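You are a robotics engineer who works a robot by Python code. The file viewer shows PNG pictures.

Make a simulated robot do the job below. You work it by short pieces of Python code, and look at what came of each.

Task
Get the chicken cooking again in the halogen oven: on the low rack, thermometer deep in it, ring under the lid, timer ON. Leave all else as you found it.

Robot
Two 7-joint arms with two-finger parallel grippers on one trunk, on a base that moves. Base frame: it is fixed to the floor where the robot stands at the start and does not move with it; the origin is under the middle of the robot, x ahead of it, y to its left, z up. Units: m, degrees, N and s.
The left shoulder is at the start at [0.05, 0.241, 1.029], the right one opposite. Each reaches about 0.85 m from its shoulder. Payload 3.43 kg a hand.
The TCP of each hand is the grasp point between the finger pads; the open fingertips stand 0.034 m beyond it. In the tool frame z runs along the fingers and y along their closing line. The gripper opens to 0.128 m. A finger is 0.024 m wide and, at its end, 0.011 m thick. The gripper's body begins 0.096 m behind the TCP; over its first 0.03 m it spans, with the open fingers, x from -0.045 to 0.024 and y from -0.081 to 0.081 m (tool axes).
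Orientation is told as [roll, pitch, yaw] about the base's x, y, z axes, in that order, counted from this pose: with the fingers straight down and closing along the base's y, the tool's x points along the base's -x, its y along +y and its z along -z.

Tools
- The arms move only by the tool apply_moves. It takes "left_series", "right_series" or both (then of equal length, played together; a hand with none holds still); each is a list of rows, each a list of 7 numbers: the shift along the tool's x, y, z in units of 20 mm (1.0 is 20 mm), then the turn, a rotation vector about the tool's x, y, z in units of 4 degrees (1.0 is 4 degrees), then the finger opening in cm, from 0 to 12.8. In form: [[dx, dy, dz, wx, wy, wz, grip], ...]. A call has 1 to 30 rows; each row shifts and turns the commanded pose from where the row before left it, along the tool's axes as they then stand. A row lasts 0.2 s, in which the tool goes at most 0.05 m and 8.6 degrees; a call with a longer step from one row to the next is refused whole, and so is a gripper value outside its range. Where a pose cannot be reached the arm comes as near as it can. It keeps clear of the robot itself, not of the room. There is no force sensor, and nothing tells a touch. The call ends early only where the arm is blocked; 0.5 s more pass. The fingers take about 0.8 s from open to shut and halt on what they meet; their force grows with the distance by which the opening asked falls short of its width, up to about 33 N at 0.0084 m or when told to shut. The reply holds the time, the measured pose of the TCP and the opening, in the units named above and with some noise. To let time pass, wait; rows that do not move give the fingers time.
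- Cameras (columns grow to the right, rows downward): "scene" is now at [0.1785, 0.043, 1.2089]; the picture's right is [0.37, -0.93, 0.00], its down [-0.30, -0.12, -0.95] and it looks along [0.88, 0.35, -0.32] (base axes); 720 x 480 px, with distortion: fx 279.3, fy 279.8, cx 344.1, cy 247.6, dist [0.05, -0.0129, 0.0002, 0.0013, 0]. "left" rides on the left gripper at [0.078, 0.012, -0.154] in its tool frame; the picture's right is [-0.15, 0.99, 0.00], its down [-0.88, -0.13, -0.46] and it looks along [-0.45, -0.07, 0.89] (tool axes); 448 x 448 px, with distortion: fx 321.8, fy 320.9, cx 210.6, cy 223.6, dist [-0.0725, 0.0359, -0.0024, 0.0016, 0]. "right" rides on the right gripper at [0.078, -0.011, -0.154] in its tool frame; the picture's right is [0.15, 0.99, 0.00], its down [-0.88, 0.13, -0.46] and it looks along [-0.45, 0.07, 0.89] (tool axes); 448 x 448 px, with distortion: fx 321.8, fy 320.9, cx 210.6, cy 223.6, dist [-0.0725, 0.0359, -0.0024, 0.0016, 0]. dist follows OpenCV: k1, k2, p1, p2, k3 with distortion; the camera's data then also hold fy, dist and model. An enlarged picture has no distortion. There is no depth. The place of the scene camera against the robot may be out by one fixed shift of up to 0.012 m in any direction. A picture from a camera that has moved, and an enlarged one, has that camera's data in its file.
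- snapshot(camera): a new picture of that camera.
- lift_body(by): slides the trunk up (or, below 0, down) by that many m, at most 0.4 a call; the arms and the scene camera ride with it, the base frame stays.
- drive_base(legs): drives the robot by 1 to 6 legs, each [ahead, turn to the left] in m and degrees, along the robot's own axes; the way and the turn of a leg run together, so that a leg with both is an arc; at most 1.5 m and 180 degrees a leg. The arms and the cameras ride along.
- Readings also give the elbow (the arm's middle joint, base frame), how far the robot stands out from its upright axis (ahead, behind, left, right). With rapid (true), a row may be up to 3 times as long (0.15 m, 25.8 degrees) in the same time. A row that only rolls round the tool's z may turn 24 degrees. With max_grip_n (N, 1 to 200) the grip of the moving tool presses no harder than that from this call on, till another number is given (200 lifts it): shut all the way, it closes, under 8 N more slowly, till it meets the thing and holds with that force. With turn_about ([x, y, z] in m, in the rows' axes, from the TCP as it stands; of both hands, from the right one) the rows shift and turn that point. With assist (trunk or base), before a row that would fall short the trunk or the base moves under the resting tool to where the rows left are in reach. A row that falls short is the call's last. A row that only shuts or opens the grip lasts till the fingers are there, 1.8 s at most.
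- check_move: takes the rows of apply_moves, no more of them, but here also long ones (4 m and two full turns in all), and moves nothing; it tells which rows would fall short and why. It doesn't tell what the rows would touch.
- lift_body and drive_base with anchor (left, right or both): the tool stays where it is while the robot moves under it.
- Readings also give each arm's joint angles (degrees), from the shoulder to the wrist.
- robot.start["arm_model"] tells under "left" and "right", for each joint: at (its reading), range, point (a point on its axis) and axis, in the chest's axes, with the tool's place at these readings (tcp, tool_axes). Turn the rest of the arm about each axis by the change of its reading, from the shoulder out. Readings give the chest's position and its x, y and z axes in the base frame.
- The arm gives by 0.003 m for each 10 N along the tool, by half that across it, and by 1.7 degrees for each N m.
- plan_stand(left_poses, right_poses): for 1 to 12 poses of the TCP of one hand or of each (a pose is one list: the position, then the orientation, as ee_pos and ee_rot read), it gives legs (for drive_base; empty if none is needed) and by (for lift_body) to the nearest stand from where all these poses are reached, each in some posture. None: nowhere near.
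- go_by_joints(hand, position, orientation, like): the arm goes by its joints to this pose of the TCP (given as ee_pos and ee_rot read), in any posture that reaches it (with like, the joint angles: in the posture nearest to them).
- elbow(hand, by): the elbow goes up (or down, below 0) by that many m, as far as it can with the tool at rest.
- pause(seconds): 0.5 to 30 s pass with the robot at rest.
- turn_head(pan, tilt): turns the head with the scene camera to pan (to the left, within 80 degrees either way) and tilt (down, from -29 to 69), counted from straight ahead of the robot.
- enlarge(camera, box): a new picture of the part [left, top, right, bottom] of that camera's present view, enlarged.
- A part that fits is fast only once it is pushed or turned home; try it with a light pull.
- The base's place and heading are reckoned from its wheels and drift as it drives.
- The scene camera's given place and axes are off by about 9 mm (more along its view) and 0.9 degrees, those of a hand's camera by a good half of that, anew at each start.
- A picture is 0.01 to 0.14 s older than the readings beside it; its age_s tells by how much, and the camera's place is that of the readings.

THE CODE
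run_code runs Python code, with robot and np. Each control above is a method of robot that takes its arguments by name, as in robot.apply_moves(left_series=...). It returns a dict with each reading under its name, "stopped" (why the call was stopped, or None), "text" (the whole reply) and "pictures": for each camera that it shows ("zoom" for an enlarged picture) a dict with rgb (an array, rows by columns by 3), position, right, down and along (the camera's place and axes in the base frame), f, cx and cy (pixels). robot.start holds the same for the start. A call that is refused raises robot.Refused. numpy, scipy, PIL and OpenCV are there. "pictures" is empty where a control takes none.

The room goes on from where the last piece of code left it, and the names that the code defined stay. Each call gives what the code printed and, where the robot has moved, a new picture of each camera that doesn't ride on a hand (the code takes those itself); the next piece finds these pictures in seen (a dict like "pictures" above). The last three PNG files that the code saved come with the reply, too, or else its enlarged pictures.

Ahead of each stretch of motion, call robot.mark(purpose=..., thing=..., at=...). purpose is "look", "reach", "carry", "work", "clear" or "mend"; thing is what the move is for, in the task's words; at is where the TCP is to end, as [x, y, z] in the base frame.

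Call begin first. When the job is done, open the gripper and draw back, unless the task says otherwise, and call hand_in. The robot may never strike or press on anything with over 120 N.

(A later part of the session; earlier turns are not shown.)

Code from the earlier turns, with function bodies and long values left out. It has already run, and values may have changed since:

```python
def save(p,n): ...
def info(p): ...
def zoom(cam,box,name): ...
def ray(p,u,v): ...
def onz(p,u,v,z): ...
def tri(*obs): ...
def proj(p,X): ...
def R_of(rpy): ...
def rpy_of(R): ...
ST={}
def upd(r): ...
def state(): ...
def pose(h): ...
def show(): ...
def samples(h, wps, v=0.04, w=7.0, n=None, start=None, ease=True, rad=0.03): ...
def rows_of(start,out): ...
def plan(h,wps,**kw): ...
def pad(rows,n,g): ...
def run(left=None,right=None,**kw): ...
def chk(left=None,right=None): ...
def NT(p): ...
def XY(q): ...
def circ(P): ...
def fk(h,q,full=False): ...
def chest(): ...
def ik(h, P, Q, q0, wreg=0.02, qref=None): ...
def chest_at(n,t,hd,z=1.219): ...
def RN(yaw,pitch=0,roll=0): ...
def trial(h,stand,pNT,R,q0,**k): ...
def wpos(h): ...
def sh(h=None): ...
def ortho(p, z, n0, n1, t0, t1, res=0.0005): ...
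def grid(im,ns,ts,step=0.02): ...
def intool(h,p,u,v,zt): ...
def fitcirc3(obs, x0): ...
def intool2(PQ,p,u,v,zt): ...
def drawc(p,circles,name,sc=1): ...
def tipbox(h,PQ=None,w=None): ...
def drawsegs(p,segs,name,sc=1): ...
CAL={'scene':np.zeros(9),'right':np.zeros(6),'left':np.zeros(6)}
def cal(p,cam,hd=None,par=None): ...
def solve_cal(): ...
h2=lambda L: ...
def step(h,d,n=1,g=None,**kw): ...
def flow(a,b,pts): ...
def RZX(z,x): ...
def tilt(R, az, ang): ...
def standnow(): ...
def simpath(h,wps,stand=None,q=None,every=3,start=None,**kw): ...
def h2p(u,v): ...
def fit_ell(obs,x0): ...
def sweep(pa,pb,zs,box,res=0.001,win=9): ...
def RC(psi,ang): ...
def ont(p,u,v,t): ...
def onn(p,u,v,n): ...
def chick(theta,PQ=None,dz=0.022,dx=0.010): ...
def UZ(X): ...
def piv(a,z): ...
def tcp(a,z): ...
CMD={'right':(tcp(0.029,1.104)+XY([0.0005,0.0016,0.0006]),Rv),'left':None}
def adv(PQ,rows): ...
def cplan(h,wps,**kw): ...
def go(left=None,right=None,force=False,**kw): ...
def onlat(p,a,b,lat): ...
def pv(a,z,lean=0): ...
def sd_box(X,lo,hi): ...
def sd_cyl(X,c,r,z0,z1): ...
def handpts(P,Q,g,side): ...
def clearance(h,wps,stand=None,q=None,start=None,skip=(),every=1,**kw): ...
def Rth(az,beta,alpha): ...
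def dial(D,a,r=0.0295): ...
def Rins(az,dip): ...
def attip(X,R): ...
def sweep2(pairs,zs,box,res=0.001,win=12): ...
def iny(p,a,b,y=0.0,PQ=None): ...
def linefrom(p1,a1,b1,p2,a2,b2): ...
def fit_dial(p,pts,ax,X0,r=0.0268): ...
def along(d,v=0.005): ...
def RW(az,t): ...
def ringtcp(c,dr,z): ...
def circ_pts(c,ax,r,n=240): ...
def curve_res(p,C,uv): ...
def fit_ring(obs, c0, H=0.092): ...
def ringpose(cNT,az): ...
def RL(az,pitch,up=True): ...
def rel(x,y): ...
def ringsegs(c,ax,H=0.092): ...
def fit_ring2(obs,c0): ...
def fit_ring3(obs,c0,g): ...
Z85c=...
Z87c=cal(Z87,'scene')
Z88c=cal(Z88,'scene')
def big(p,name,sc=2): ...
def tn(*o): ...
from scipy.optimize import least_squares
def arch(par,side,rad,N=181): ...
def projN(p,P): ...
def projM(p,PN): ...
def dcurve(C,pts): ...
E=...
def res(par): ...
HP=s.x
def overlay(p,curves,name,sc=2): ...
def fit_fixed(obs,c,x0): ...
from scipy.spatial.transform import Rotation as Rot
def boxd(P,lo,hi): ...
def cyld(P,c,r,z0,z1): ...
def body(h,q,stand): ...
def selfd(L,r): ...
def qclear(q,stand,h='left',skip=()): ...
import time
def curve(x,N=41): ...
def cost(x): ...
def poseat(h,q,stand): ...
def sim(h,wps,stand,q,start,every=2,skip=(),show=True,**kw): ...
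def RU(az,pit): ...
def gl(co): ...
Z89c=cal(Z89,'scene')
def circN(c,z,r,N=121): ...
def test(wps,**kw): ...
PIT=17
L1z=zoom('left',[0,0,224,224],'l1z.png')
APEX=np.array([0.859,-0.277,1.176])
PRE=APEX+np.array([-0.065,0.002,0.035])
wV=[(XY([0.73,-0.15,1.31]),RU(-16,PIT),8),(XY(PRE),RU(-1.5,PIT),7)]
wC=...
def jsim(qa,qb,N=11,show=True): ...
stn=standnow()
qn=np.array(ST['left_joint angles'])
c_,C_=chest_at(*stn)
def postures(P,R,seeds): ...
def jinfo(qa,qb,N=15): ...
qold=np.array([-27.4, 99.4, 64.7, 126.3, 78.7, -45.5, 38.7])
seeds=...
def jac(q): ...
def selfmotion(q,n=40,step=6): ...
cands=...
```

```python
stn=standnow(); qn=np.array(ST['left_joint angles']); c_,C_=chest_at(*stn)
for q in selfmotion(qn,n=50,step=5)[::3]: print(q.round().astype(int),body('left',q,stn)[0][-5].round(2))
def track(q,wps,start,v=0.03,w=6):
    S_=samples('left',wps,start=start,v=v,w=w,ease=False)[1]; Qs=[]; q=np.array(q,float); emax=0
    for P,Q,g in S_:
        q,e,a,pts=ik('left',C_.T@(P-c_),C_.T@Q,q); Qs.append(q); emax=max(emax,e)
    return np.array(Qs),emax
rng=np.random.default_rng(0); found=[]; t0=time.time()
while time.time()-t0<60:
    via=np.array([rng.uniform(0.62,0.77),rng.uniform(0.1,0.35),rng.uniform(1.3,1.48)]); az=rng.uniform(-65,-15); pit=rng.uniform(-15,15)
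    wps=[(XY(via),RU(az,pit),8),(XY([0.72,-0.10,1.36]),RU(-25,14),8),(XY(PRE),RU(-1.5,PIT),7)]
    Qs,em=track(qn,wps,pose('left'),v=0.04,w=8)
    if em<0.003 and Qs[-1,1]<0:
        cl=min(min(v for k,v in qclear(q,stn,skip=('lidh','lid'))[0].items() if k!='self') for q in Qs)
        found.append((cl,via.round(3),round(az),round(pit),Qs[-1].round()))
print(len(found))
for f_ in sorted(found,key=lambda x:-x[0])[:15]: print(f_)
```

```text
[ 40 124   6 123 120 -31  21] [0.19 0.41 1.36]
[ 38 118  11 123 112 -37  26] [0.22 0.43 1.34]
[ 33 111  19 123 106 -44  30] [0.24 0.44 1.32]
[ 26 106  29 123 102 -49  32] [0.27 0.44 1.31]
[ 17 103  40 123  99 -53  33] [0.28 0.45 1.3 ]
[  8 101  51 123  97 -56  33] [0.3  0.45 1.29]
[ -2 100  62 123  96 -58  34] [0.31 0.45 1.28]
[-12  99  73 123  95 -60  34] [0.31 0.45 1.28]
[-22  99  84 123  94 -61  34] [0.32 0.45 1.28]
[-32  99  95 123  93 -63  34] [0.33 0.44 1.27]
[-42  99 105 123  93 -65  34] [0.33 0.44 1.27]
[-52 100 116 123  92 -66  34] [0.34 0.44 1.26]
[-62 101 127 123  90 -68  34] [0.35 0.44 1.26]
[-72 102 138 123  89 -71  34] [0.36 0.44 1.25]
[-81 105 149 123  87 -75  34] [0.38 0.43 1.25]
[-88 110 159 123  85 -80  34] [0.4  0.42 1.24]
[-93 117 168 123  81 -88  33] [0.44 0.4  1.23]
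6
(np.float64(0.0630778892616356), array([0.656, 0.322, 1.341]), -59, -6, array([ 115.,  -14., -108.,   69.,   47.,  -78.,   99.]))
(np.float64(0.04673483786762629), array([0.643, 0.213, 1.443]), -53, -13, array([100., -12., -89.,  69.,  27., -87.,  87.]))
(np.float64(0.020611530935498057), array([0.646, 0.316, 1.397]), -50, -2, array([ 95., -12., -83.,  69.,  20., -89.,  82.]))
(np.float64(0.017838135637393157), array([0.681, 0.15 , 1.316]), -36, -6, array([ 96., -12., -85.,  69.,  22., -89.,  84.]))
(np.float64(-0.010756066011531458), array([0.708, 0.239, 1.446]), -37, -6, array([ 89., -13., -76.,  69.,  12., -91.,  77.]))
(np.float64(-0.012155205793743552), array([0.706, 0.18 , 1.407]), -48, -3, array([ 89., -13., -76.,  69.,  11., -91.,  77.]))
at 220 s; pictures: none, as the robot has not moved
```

```python
def evalvia(via,az,pit,show=False,v=0.035,w=7):
    wps=[(XY(via),RU(az,pit),8),(XY([0.71,-0.08,1.37]),RU(-30,14),8),(XY(PRE),RU(-1.5,PIT),7)]
    Qs,em=track(qn,wps,pose('left'),v=v,w=w)
    if not(em<0.003 and Qs[-1,1]<0): return None,wps,Qs
    D=[qclear(q,stn,skip=('lidh','lid'))[0] for q in Qs]
    cl=min(min(v for k,v in d.items() if k!='self') for d in D)
    if show:
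        for q,d in zip(Qs,D):
            k=min((k for k in d if k!='self'),key=d.get); W_=body('left',q,stn); print(q.round().astype(int),W_[3].round(2),'el',W_[0][-5].round(2),k,round(d[k],3))
    return cl,wps,Qs
found=[]; t0=time.time(); N_=0
while time.time()-t0<100:
    via=np.array([rng.uniform(0.63,0.72),rng.uniform(0.1,0.33),rng.uniform(1.3,1.45)]); az=rng.uniform(-65,-30); pit=rng.uniform(-15,8); N_+=1
    cl,wps,Qs=evalvia(via,az,pit)
    if cl is not None: found.append((round(cl,3),via.round(3),round(az),round(pit),Qs[-1].round(),np.abs(np.diff(Qs,axis=0)).max().round(),round(Qs[:,0].min())))
print(N_,len(found))
for f_ in sorted(found,key=lambda x:-x[0])[:25]: print(f_)
```

```text
57 29
(np.float64(0.056), array([0.648, 0.316, 1.314]), -65, -8, array([ 121.,  -16., -116.,   69.,   55.,  -73.,  104.]), np.float64(29.0), 51)
(np.float64(0.054), array([0.646, 0.272, 1.313]), -50, -6, array([104., -12., -95.,  69.,  33., -85.,  91.]), np.float64(25.0), 50)
(np.float64(0.042), array([0.658, 0.265, 1.435]), -53, -10, array([ 99., -12., -89.,  69.,  26., -88.,  86.]), np.float64(21.0), 47)
(np.float64(0.039), array([0.684, 0.321, 1.311]), -48, 2, array([ 98., -12., -88.,  69.,  25., -88.,  86.]), np.float64(18.0), 46)
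(np.float64(0.039), array([0.694, 0.206, 1.376]), -37, -13, array([ 98., -12., -88.,  69.,  25., -88.,  86.]), np.float64(51.0), 45)
(np.float64(0.036), array([0.641, 0.267, 1.342]), -58, 5, array([ 98., -12., -87.,  69.,  24., -88.,  85.]), np.float64(19.0), 49)
(np.float64(0.019), array([0.646, 0.189, 1.309]), -40, -13, array([ 115.,  -14., -108.,   69.,   47.,  -78.,   99.]), np.float64(59.0), 48)
(np.float64(0.016), array([0.677, 0.206, 1.343]), -57, 1, array([ 94., -12., -83.,  69.,  19., -90.,  82.]), np.float64(23.0), 45)
(np.float64(0.014), array([0.661, 0.329, 1.347]), -59, 5, array([ 94., -12., -82.,  69.,  19., -90.,  82.]), np.float64(17.0), 47)
(np.float64(0.014), array([0.668, 0.225, 1.317]), -51, -15, array([ 115.,  -14., -108.,   69.,   47.,  -78.,   99.]), np.float64(35.0), 50)
(np.float64(0.013), array([0.711, 0.234, 1.306]), -40, -2, array([ 94., -12., -82.,  69.,  18., -90.,  82.]), np.float64(33.0), 43)
(np.float64(0.01), array([0.693, 0.168, 1.415]), -45, -13, array([ 93., -12., -81.,  69.,  18., -90.,  81.]), np.float64(44.0), 41)
(np.float64(0.01), array([0.66 , 0.14 , 1.401]), -52, -7, array([ 93., -12., -81.,  69.,  17., -90.,  81.]), np.float64(33.0), 42)
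(np.float64(0.01), array([0.71 , 0.282, 1.384]), -57, -2, array([ 93., -12., -81.,  69.,  18., -90.,  81.]), np.float64(19.0), 44)
(np.float64(0.005), array([0.647, 0.221, 1.379]), -62, 8, array([ 93., -12., -80.,  69.,  16., -90.,  80.]), np.float64(16.0), 44)
(np.float64(0.005), array([0.665, 0.117, 1.371]), -50, -5, array([ 92., -12., -80.,  69.,  16., -90.,  80.]), np.float64(45.0), 41)
(np.float64(0.005), array([0.645, 0.19 , 1.413]), -50, -1, array([ 93., -12., -80.,  69.,  16., -90.,  80.]), np.float64(25.0), 45)
(np.float64(0.005), array([0.678, 0.255, 1.414]), -61, -1, array([ 93., -12., -80.,  69.,  16., -90.,  80.]), np.float64(17.0), 43)
(np.float64(0.003), array([0.697, 0.296, 1.321]), -40, 4, array([ 92., -12., -80.,  69.,  16., -90.,  80.]), np.float64(21.0), 45)
(np.float64(0.002), array([0.705, 0.279, 1.433]), -43, -7, array([ 92., -12., -80.,  69.,  16., -90.,  80.]), np.float64(17.0), 43)
(np.float64(0.001), array([0.659, 0.143, 1.401]), -58, -2, array([ 92., -12., -80.,  69.,  15., -90.,  80.]), np.float64(24.0), 40)
(np.float64(-0.0), array([0.645, 0.191, 1.437]), -45, -2, array([ 92., -12., -79.,  69.,  15., -90.,  79.]), np.float64(23.0), 45)
(np.float64(-0.0), array([0.646, 0.321, 1.42 ]), -48, 4, array([ 92., -12., -79.,  69.,  15., -90.,  79.]), np.float64(16.0), 46)
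(np.float64(0.0), array([0.668, 0.302, 1.313]), -40, 3, array([ 92., -12., -79.,  69.,  15., -90.,  79.]), np.float64(22.0), 47)
(np.float64(-0.002), array([0.667, 0.241, 1.404]), -45, 2, array([ 91., -12., -79.,  69.,  14., -90.,  79.]), np.float64(21.0), 45)
at 220 s; pictures: none, as the robot has not moved
```

```python
via=np.array([0.66,0.24,1.335])
w1=[(XY(via),RU(-52,-6),8),(XY([0.71,-0.01,1.375]),RU(-32,10),8)]
w2=[(XY([0.74,-0.17,1.32]),RU(-14,PIT),7.5),(XY(PRE),RU(-1.5,PIT),7)]
Qs,em=track(qn,w1+w2,pose('left'),v=0.035,w=7)
for q in Qs:
    d,p,R=qclear(q,stn); k=min((k for k in d if k!='self'),key=d.get); print(q.round().astype(int),p.round(2),'el',body('left',q,stn)[0][-5].round(2),k,round(d[k],3))
r1=cplan('left',w1,v=0.035,w=7); r2=plan('left',w2+[(XY(APEX),RU(-1.5,PIT),7)],start=(w1[-1][0],w1[-1][1]),v=0.045,w=8,ease=False)
print(len(r1),len(r2)); ck=robot.check_move(left_series=[list(map(float,x)) for x in list(r1)+list(r2)])['text']; print(ck)
if 'every row' in ck:
    robot.mark(purpose='reach',thing='lid handle',at=[float(x) for x in XY(APEX)])
    go(r1,None)
```

```text
[ 50 115  -8 123 123 -30   7] [0.63 0.16 1.43] el [0.21 0.44 1.31] cup 0.173
[ 66 109 -29 122 134 -29 -12] [0.64 0.18 1.4 ] el [0.22 0.45 1.27] oven 0.14
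[ 81 107 -51 118 151 -31 -37] [0.65 0.2  1.38] el [0.22 0.46 1.24] oven 0.109
[ 99 105 -73 113 161 -37 -55] [0.65 0.23 1.35] el [0.23 0.46 1.21] oven 0.082
[115 104 -91 110 161 -41 -58] [0.66 0.23 1.34] el [0.24 0.46 1.19] oven 0.065
[112 102 -86 116 151 -33 -46] [0.67 0.2  1.34] el [0.25 0.46 1.2 ] oven 0.059
[108  98 -80 120 134 -28 -27] [0.68 0.16 1.35] el [0.27 0.46 1.21] oven 0.062
[109  93 -78 123 111 -27  -2] [0.68 0.13 1.35] el [0.3  0.46 1.22] oven 0.071
[110  86 -77 126  90 -31  21] [0.69 0.1  1.36] el [0.33 0.45 1.23] oven 0.082
[112  78 -76 126  76 -38  37] [0.7  0.06 1.36] el [0.37 0.44 1.25] knob 0.083
[114  70 -76 126  68 -46  47] [0.7  0.03 1.37] el [0.4  0.42 1.27] knob 0.066
[116  61 -77 123  63 -54  55] [ 0.71 -0.    1.37] el [0.44 0.39 1.29] knob 0.057
[117  53 -78 122  57 -61  62] [ 0.71 -0.03  1.37] el [0.46 0.36 1.31] knob 0.06
[117  44 -80 120  52 -67  69] [ 0.72 -0.07  1.36] el [0.49 0.32 1.33] knob 0.073
[117  36 -82 116  49 -73  75] [ 0.73 -0.1   1.34] el [0.51 0.28 1.34] knob 0.093
[117  27 -84 111  47 -78  79] [ 0.73 -0.13  1.33] el [0.52 0.24 1.35] cup 0.113
[117  19 -86 105  46 -82  82] [ 0.74 -0.16  1.32] el [0.53 0.2  1.35] oven 0.117
[116  13 -88 100  43 -84  85] [ 0.75 -0.19  1.3 ] el [0.54 0.16 1.35] oven 0.112
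[114   7 -91  94  41 -85  88] [ 0.76 -0.21  1.28] el [0.54 0.13 1.34] lidh 0.087
[111   1 -93  87  39 -85  90] [ 0.77 -0.23  1.26] el [0.54 0.1  1.33] lidh 0.058
[109  -5 -95  79  37 -85  92] [ 0.78 -0.25  1.23] el [0.54 0.06 1.31] lidh 0.034
[106 -12 -97  69  35 -84  93] [ 0.79 -0.27  1.21] el [0.53 0.03 1.3 ] lidh 0.025
14 10
every row is in reach
left NT [ 0.7093 -0.0098  1.374 ] rot [-0.2, -80.1, -14.6] grip 0.0798 q [103.8, 56.0, -62.1, 123.3, 59.7, -62.4, 52.5] elbow [0.4661 0.3737 1.2692]
t 223.6 base NT [ 0.1769 -0.0856] -7.1 chest z 1.2141 out [0.572, 0.28, 0.556, 0.574] stopped None
   lag [-0.0007  0.0002 -0.001 ] [-0.2 -0.1 -0.1]
at 224 s; pictures: scene
```

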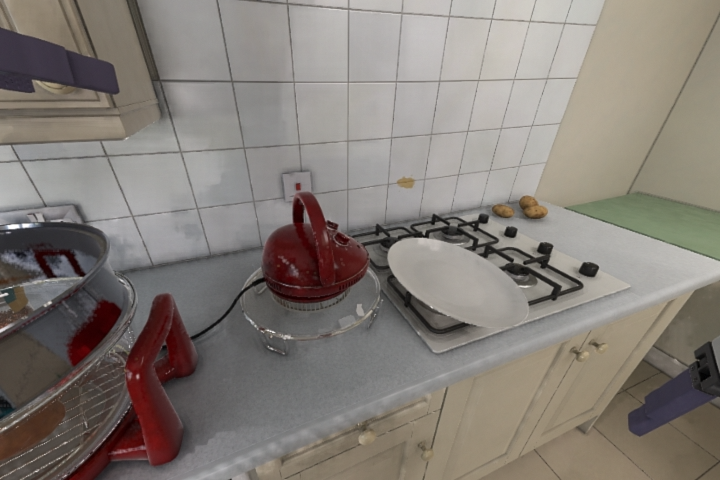

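```python
stn=standnow(); qn=np.array(ST['left_joint angles']); c_,C_=chest_at(*stn)
r=robot.snapshot(camera='left'); L2=r['pictures']['left']
L2z=zoom('left',[0,0,260,260],'l2z.png')
Qs,em=track(qn,w2+[(XY(APEX),RU(-1.5,PIT),7)],pose('left'),v=0.035,w=7); mm=1
for q in Qs:
    d,p,R=qclear(q,stn,skip=('lidh',)); k=min((k for k in d if k!='self'),key=d.get); mm=min(mm,d['oven']); print(q.round().astype(int),p.round(2),'el',body('left',q,stn)[0][-5].round(2),k,round(d[k],3))
t1=test(w2+wC,v=0.045,w=8,ease=False); print(t1,mm)
if mm>0.035 and 'every row' in t1[1]:
    go(cplan('left',w2,v=0.035,w=7),None)
    r=robot.snapshot(camera='left'); L3=r['pictures']['left']; save(L3,'l3.png')
```

```text
[105  48 -65 122  53 -69  59] [ 0.72 -0.04  1.36] el [0.49 0.34 1.28] knob 0.063
[106  40 -68 119  48 -76  65] [ 0.72 -0.07  1.35] el [0.51 0.3  1.29] knob 0.077
[107  32 -71 115  44 -81  70] [ 0.73 -0.1   1.34] el [0.53 0.26 1.3 ] oven 0.07
[108  24 -74 110  41 -86  73] [ 0.73 -0.14  1.33] el [0.54 0.22 1.31] oven 0.071
[108  16 -77 103  40 -89  76] [ 0.74 -0.17  1.32] el [0.55 0.18 1.31] oven 0.075
[107  11 -80  98  36 -90  79] [ 0.75 -0.19  1.3 ] el [0.55 0.15 1.31] oven 0.068
[105   5 -83  93  33 -90  82] [ 0.76 -0.21  1.28] el [0.55 0.12 1.3 ] oven 0.06
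[104   0 -85  86  30 -90  84] [ 0.77 -0.23  1.25] el [0.55 0.09 1.29] oven 0.053
[102  -6 -88  77  28 -89  86] [ 0.78 -0.26  1.23] el [0.55 0.06 1.28] oven 0.049
[100 -12 -90  68  26 -86  87] [ 0.8  -0.28  1.21] el [0.54 0.03 1.26] oven 0.051
[ 98 -13 -91  61  25 -81  86] [ 0.83 -0.28  1.19] el [0.54 0.02 1.25] oven 0.047
[ 96 -15 -92  53  24 -74  85] [ 0.86 -0.28  1.18] el [0.53 0.01 1.24] lid 0.028
(25, 'every row is in reach', None) 0.04639875233194582
left NT [ 0.7937 -0.2761  1.2085] rot [-0.6, -73.3, 16.3] grip 0.0707 q [99.0, -12.1, -89.3, 69.1, 25.5, -87.7, 87.4] elbow [0.5371 0.0275 1.2643]
t 226.6 base NT [ 0.1769 -0.0856] -7.1 chest z 1.2173 out [0.675, 0.28, 0.301, 0.573] stopped None
   lag [-0.0003 -0.0011 -0.0025] [-0.2 -0.3 -0.2]
at 227 s; pictures: scene, l2z.png, l3.png
```

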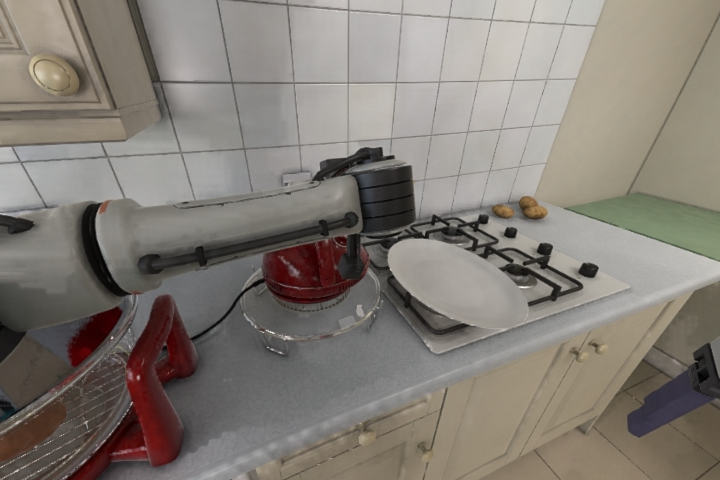

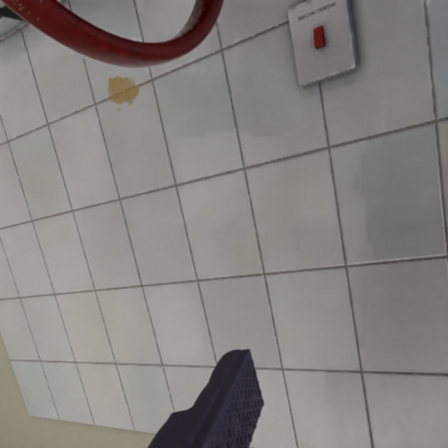

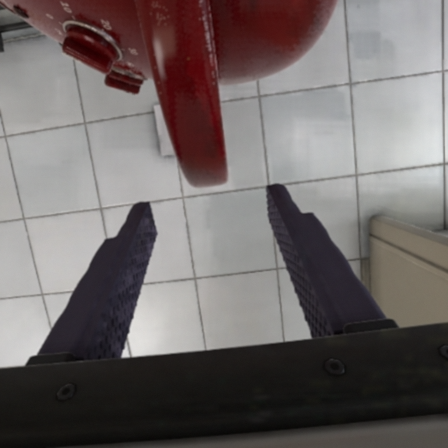

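```python
L3z=zoom('left',[60,0,360,300],'l3z.png')
cur=[(arch(HP,a,b),c) for a,b,c in [(1,1,'yellow'),(1,-1,'cyan'),(-1,1,'lime'),(-1,-1,'white')]]
P_,R_=pose('left'); g_=ST['left_grip_width']
def toolpts(P,R,L): return np.array([NT(P+R@np.array(x)) for x in L])
tips=[(toolpts(P_,R_,[[0.006,s_*g_/2,0.034],[0.006,s_*(g_/2+0.011),0.034],[-0.006,s_*(g_/2+0.011),0.034],[-0.006,s_*g_/2,0.034],[0.006,s_*g_/2,0.034]]),'red') for s_ in (1,-1)]
overlay(L3z,cur+tips,'o3.png'); overlay(L1z,cur,'o1.png'); overlay(L2z,cur,'o2.png')
```

```text
at 227 s; pictures: o3.png, o1.png, o2.png
```

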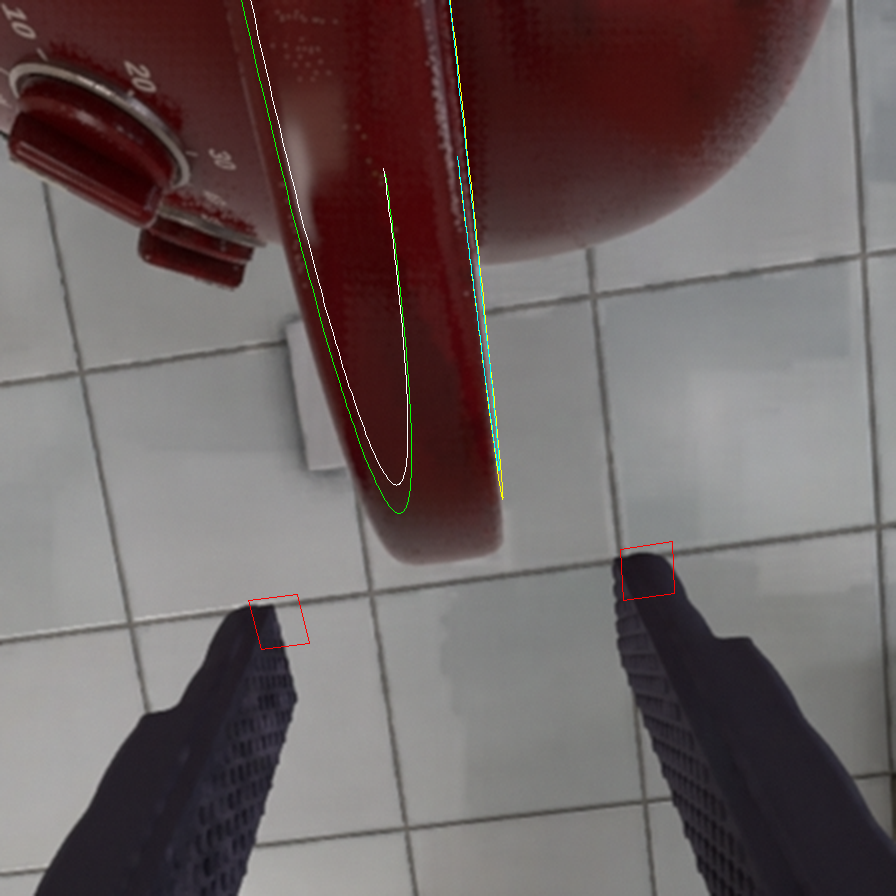

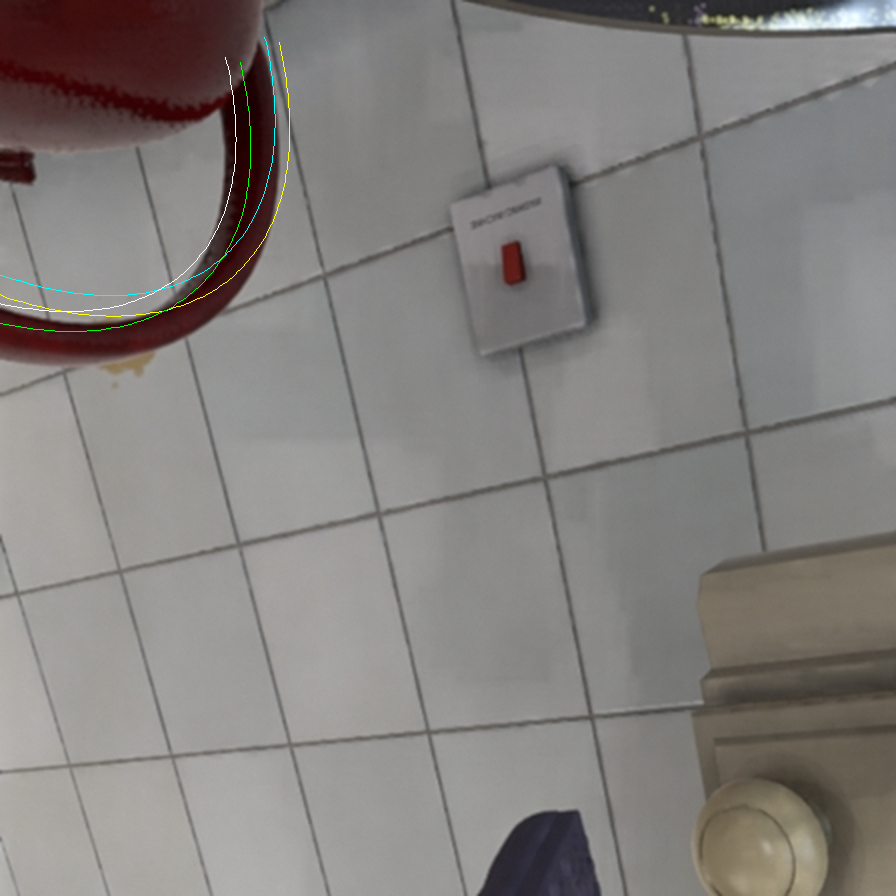

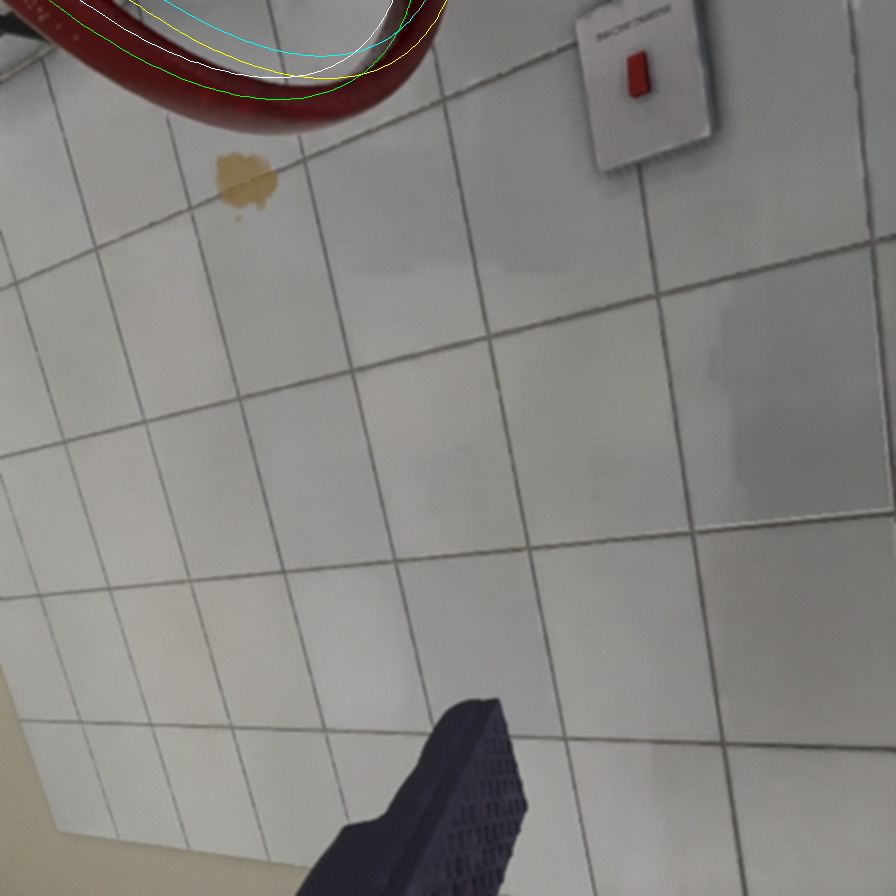

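```python
PTS={'rocker':[('L',L1z,513,263),('L',L2z,638,74),('S',Z89c,611,84)],
 'stain':[('L',L2z,246,180),('S',Z89c,1135,63)],
 'a':[('L',L1z,546,477),('L',L2z,658,295),('L',L3z,370,594)],
 'b':[('L',L1z,379,513),('L',L2z,490,337),('L',L3z,130,624)],
 'c':[('L',L1z,747,433),('L',L2z,873,242)],
 'd':[('L',L1z,594,716),('L',L2z,693,532),('L',L3z,405,828)],
 'e':[('L',L1z,326,274),('L',L2z,443,100),('L',L3z,83,370),('S',Z89c,853,98),('S',Z87c,898,35),('S',Z88c,893,13),('S',Z85c,1375,95)],
 'f':[('L',L1z,702,136),('L',L3z,594,296),('S',Z89c,400,155),('S',Z87c,422,79),('S',Z88c,110,93),('S',Z85c,803,10)],
 '20':[('L',L3z,139,77),('S',Z88c,847,546),('S',Z89c,802,370)],
 '10':[('L',L3z,17,22),('S',Z88c,925,581),('S',Z89c,847,388),('S',Z85c,1329,450)]}
EL=[(L3z,-1,1,[(233,30),(262,150),(295,280),(330,400)]),(L3z,1,1,[(455,30),(470,180),(490,340),(500,480)]),
    (L1z,-1,1,[(20,361),(80,364),(140,355)]),(L1z,1,1,[(235,295),(265,240),(278,160),(272,80)]),(L1z,1,-1,[(20,318),(80,323),(130,319)]),(L1z,-1,-1,[(205,265),(222,210),(225,140)]),
    (L2z,-1,1,[(30,30),(100,75),(180,115),(260,133),(320,130)]),(L2z,1,1,[(400,90),(432,45)]),(L2z,1,-1,[(130,20),(200,62),(270,82)]),(L2z,-1,-1,[(375,50),(392,10)])]
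def trip(obs):
    A=np.zeros((3,3));b=np.zeros(3)
    for p,u,v in obs:
        d=p['right']*(u-p['cx'])/p['f']+p['down']*(v-p['cy'])/p['f']+p['along']; d/=np.linalg.norm(d); M=np.eye(3)-np.outer(d,d); A+=M;b+=M@p['position']
    return np.linalg.solve(A,b)
def resJ(x,show=False):
    cp=x[:6]; hp=x[6:]; cache={}
    def C(p):
        if id(p) not in cache: cache[id(p)]=cal(p,'left',par=cp)
        return cache[id(p)]
    r=[]
    for k,ob in PTS.items():
        o=[(C(p) if t=='L' else p,*h2p(u,v)) for t,p,u,v in ob]; X=trip(o); e=[]
        for p,u,v in o: e+=list((projM(p,NT(X)[None])[0]-[u,v])/p['f']/0.003)
        r+=e
        if show: print(k,NT(X).round(3),np.round(e,1))
    for p,side,rad,pts in E: r+=list(dcurve(projM(p,arch(hp,side,rad,61)),np.array(h2(pts)))/p['f']/0.005)
    for p,side,rad,pts in EL: r+=list(dcurve(projM(C(p),arch(hp,side,rad,61)),np.array(h2(pts)))/p['f']/0.005)
    pc=C(L3z); top=projM(pc,arch(hp,0,1,61))[:,1].max(); r.append((top-h2p(455,562)[1])/pc['f']/0.003)
    r.append((hp[0]-hp[5]-hp[8]/2-0.738)/0.004); r.append((hp[2]-1.058)/0.004)
    r+=list(cp[:3]/0.004)+list(cp[3:]/0.007)
    return np.array(r)
s=least_squares(resJ,np.r_[np.zeros(6),HP],loss='soft_l1',x_scale=[.003]*6+[.01,.01,.01,3,3,.01,.01,.01,.01]); print(s.x,np.sqrt(np.mean(s.fun**2))); resJ(s.x,True)
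CL=s.x[:6]; HP2=s.x[6:]; print(arch(HP2,0,0)[90])
cur=[(arch(HP2,a,b),c) for a,b,c in [(1,1,'yellow'),(1,-1,'cyan'),(-1,1,'lime'),(-1,-1,'white')]]
overlay(cal(L3z,'left',par=CL),cur+tips,'o3.png'); overlay(cal(L1z,'left',par=CL),cur,'o1.png'); overlay(Z89c,cur,'o2.png')
```

```text
[ 0.0082  0.0042 -0.001   0.0002 -0.0091  0.0036  0.8569 -0.2769  1.0612 -1.5273  0.0539  0.1163  0.1163  0.0255  0.0078] 0.5312026131752324
rocker [ 1.177 -0.331  1.097] [-0.3  0.2  0.5 -0.4  0.1 -0.1]
stain [ 1.185 -0.729  1.06 ] [ 0.   0.1 -0.   0.1]
a [ 1.197 -0.355  1.214] [-0.1  0.1  0.2 -0.5 -0.2  0.4]
b [ 1.194 -0.508  1.213] [ 0.1  0.2  0.  -0.7 -0.2  0.6]
c [ 1.201 -0.203  1.215] [ 0.1  0.1 -0.1 -0.2]
d [ 1.198 -0.355  1.366] [-0.2  0.1  0.4 -0.5 -0.2  0.4]
e [ 1.192 -0.505  1.061] [-0.5  0.1  0.5 -1.   0.1  1.5  0.5  0.   0.1 -0.6  0.1  0.  -2.1  0.8]
f [ 1.196 -0.199  1.062] [-0.  -0.6  0.9  0.6  0.5  0.4  1.  -0.2  0.2 -0.5 -1.5 -0. ]
20 [ 0.802 -0.316  1.089] [ 0.5  0.3 -0.2 -0.   0.3  0.1]
10 [ 0.796 -0.333  1.08 ] [ 0.3  0.6 -0.1 -0.1  0.1 -0.2 -0.4  0.5]
[ 0.8569 -0.2768  1.1775]
at 227 s; pictures: o3.png, o1.png, o2.png
```

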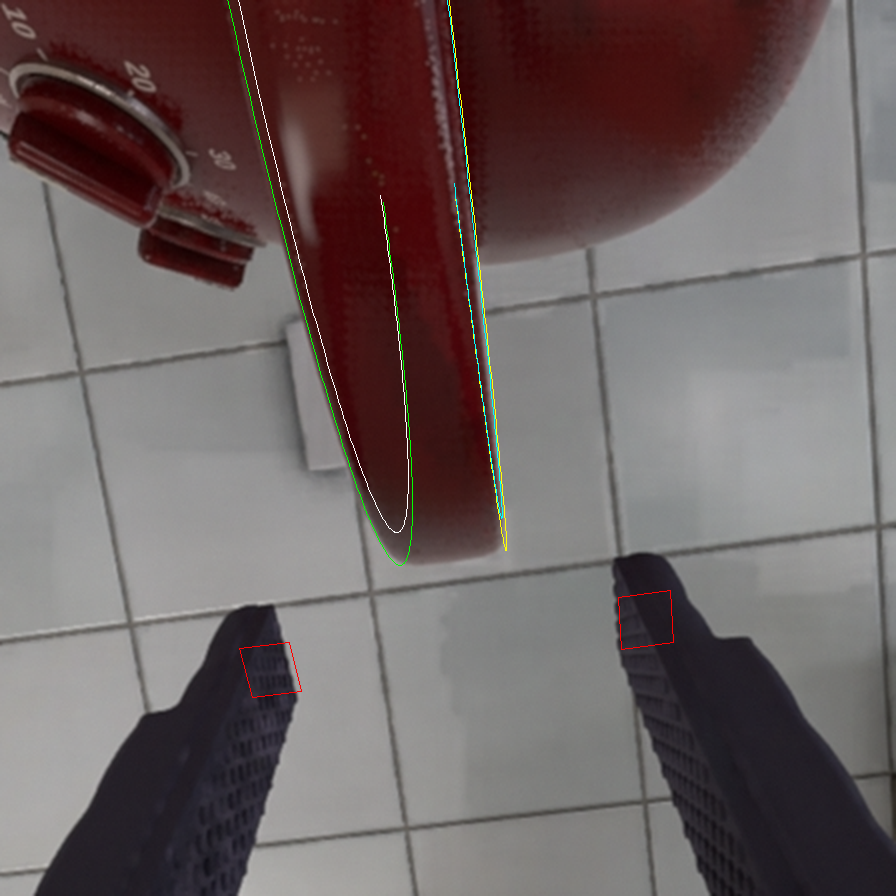

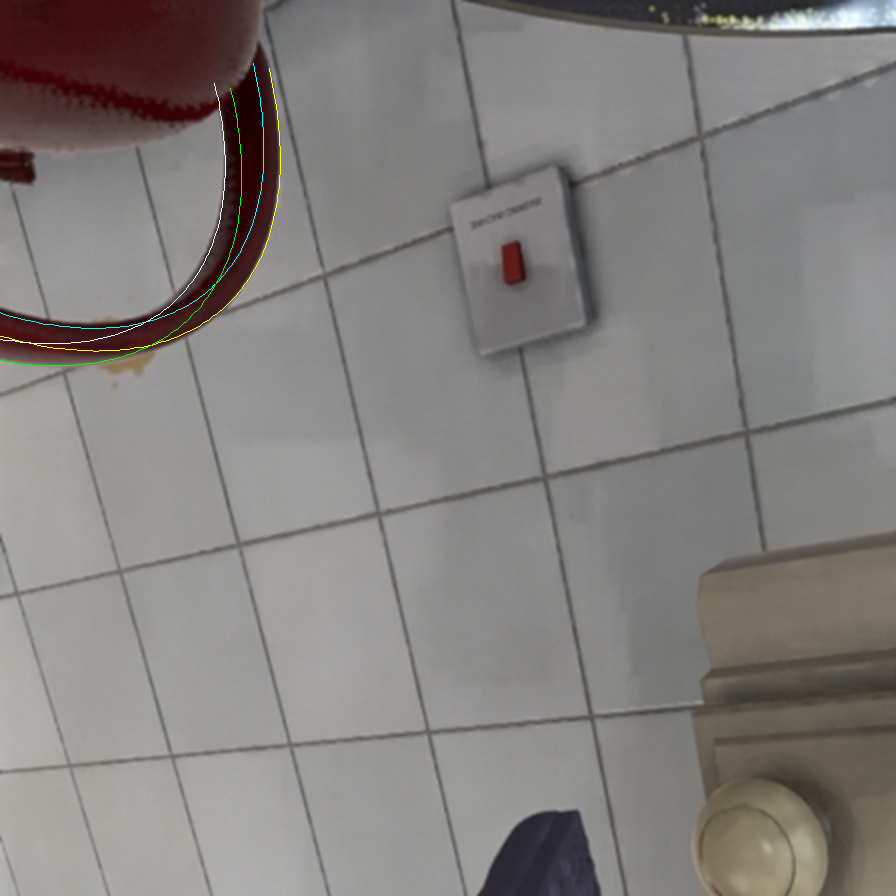

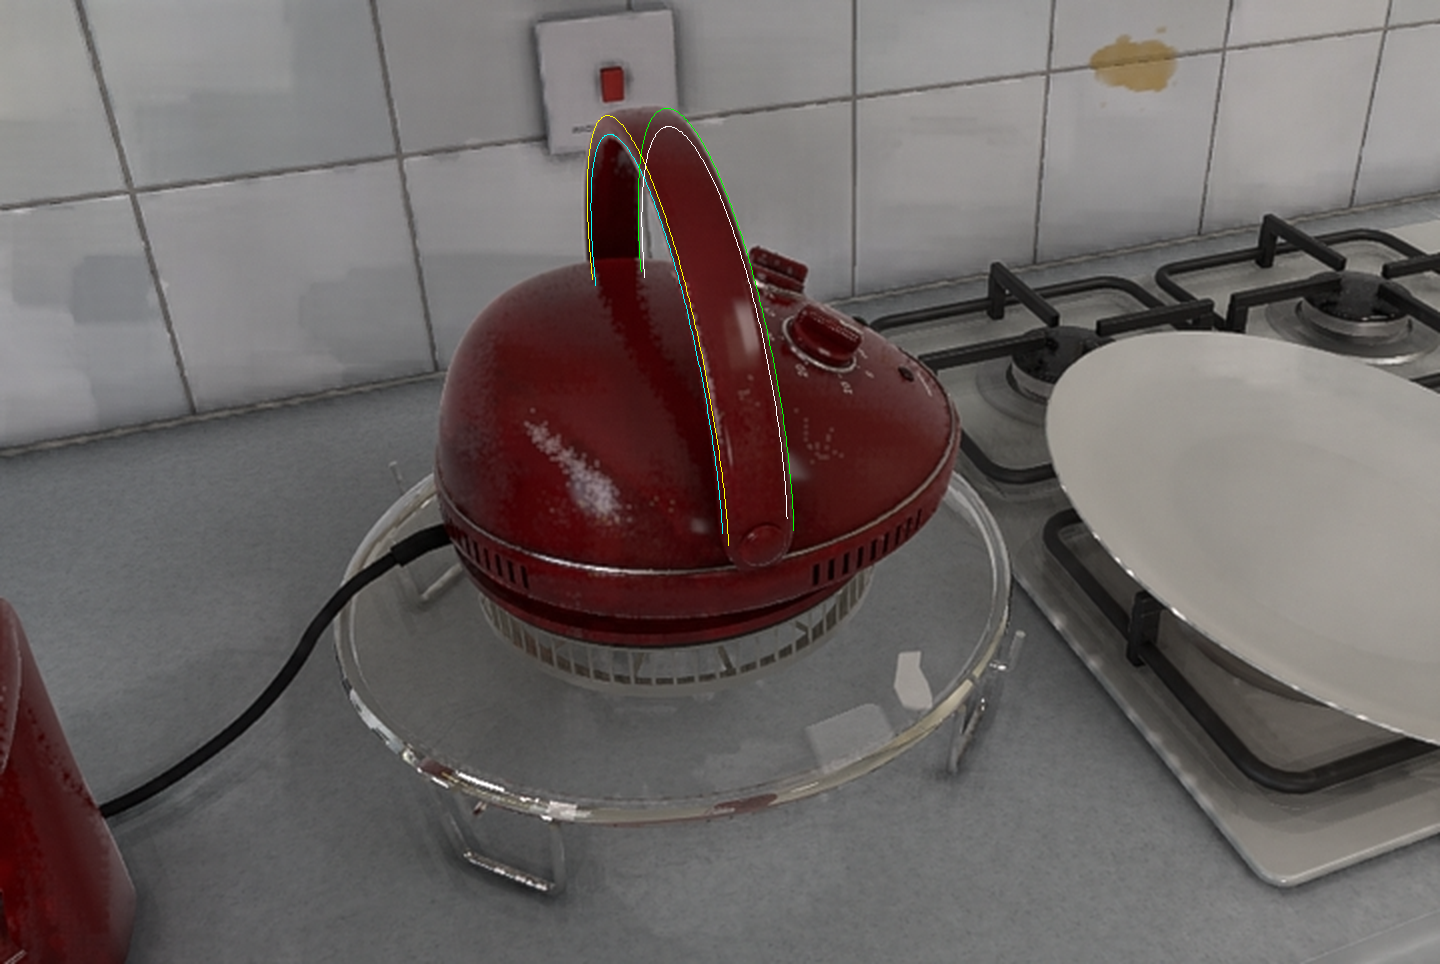

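```python
Rz=zoom('right',[70,120,370,420],'rz.png'); Rzc=cal(Rz,'right')
Pr,Rr=pose('right'); gr=ST['right_grip_width']
def fing(P,R,g):
    out=[]
    for s_ in (1,-1):
        for hw,col in ((0.006,'red'),(0.012,'yellow')):
            out.append((toolpts(P,R,[[hw,s_*g/2,-0.04],[hw,s_*g/2,0.034],[hw,s_*(g/2+0.011),0.034],[-hw,s_*(g/2+0.011),0.034],[-hw,s_*g/2,0.034],[hw,s_*g/2,0.034],[-hw,s_*g/2,0.034],[-hw,s_*g/2,-0.04]]),col))
    return out
overlay(Rzc,fing(Pr,Rr,gr),'o1.png')
Lz=zoom('left',[60,120,360,420],'lz.png')
overlay(cal(Lz,'left',par=CL),fing(P_,R_,g_),'o2.png'); overlay(Lz,fing(P_,R_,g_),'o3.png')
```

```text
at 227 s; pictures: lz.png, o2.png, o3.png
```

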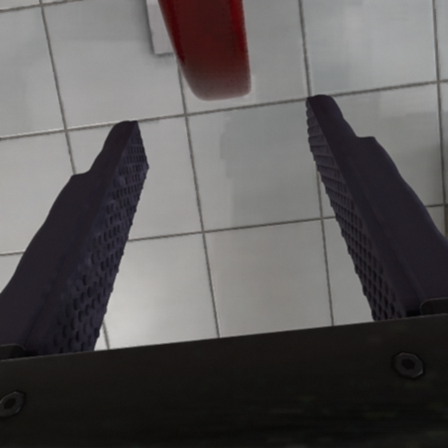

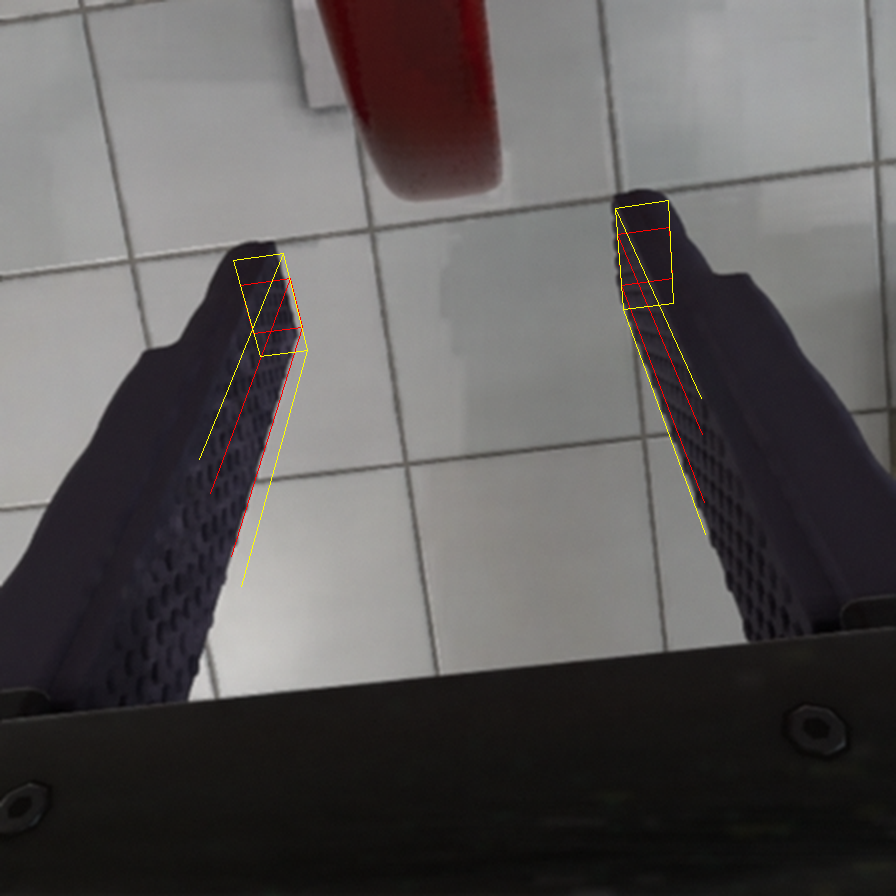

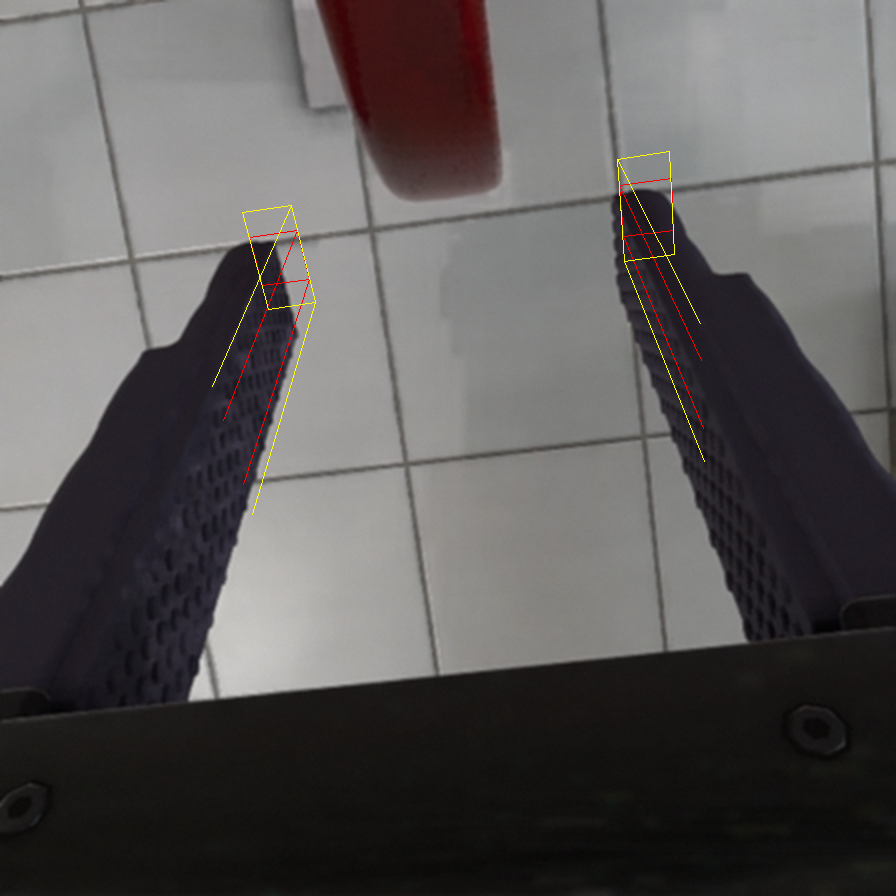

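```python
CAL['left']=CL.copy()
APEX=np.array([0.857,-0.276,1.177]); RG=RU(-1.5,PIT)
robot.mark(purpose='reach',thing='lid handle',at=[float(x) for x in XY(APEX)])
rows=cplan('left',[(XY(APEX+[-0.025,0,0.007]),RG,6),(XY(APEX),RG,5)],v=0.022,w=5); print(len(rows))
go(rows,None)
r=robot.snapshot(camera='left'); L4=r['pictures']['left']
L4z=zoom('left',[60,60,360,360],'l4z.png')
P_,R_=pose('left'); g_=ST['left_grip_width']
overlay(cal(L4z,'left'),cur+fing(P_,R_,g_),'o2.png')
```

```text
5
left NT [ 0.8557 -0.2758  1.1759] rot [-0.3, -73.0, 15.6] grip 0.05 q [94.3, -14.6, -90.9, 53.7, 22.3, -74.7, 84.4] elbow [0.5347 0.0163 1.2396]
t 228.1 base NT [ 0.1769 -0.0856] -7.1 chest z 1.2173 out [0.737, 0.28, 0.303, 0.573] stopped None
   lag [-0.0013  0.0002 -0.0011] [ 0.2 -0.  -0. ]
at 228 s; pictures: scene, l4z.png, o2.png
```

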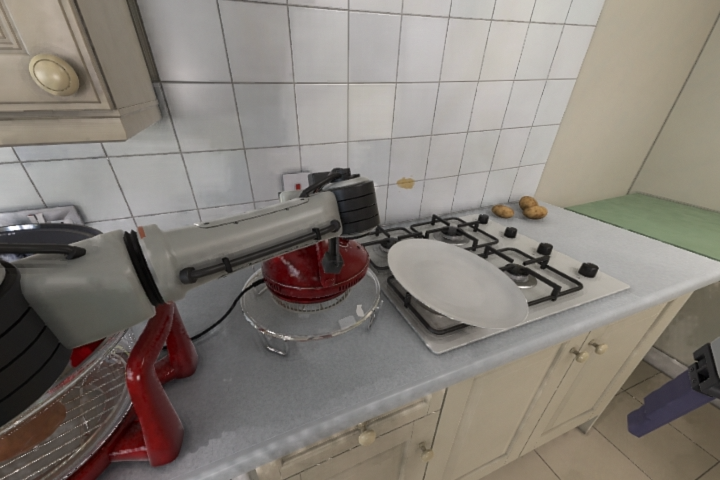

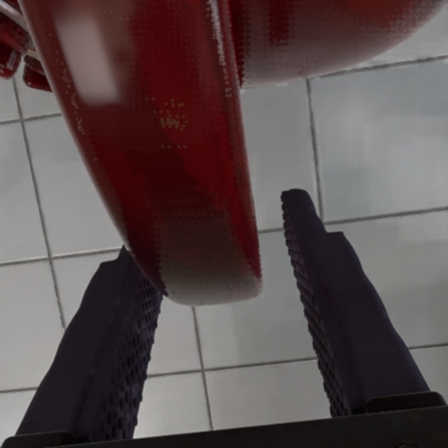

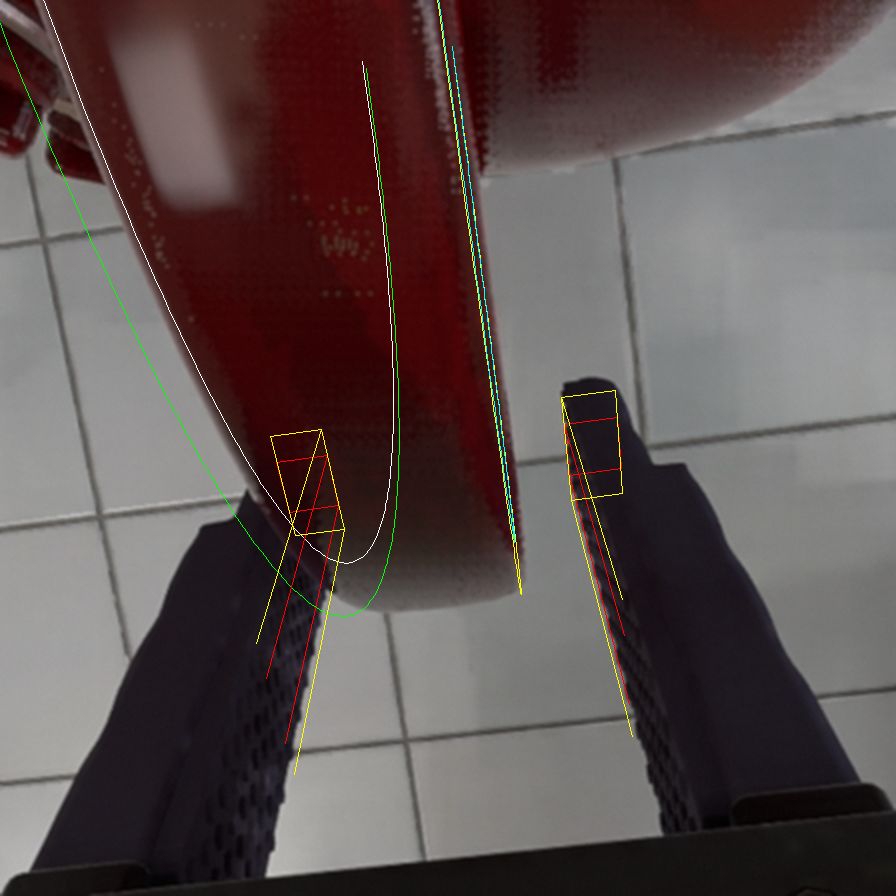

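```python
Z90=zoom('scene',[200,190,440,370],'z90.png'); Z90c=cal(Z90,'scene')
go([[0,0,0,0,0,0,0]],None,force=True,max_grip_n=200)
print(ST['left_grip_width'])
L5z=zoom('left',[60,60,360,360],'l5z.png')
if 0.02<ST['left_grip_width']<0.034:
    robot.mark(purpose='carry',thing='lid',at=[float(x) for x in XY([0.739,0.177,1.385])])
    rows=cplan('left',[(XY(APEX+[0,0,0.042]),RG,0)],v=0.009,w=5); print(len(rows))
    go(rows,None)
    L6z=zoom('left',[60,60,360,360],'l6z.png')
    Z91=zoom('scene',[200,190,440,370],'z91.png'); Z91c=cal(Z91,'scene')
```

```text
left NT [ 0.8561 -0.2757  1.1781] rot [-0.2, -73.2, 16.2] grip 0.0267 q [95.0, -14.7, -92.2, 53.7, 23.5, -74.9, 85.3] elbow [0.5388 0.0148 1.2423]
t 229.2 base NT [ 0.1769 -0.0856] -7.1 chest z 1.2181 out [0.736, 0.28, 0.303, 0.573] stopped None
   lag [-0.0009  0.0003  0.0011] [-0.5 -0.2 -0.2]
0.0267
7
left NT [ 0.857  -0.2766  1.2176] rot [-0.4, -72.4, 15.8] grip 0.0267 q [98.6, -15.1, -88.1, 52.4, 26.1, -75.7, 80.3] elbow [0.5339 0.0135 1.2631]
t 231.8 base NT [ 0.1769 -0.0856] -7.1 chest z 1.2189 out [0.736, 0.28, 0.303, 0.573] stopped None
   lag [-0.     -0.0006 -0.0014] [ 0.1  0.6 -0.1]
at 232 s; pictures: scene, l5z.png, l6z.png, z91.png
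```

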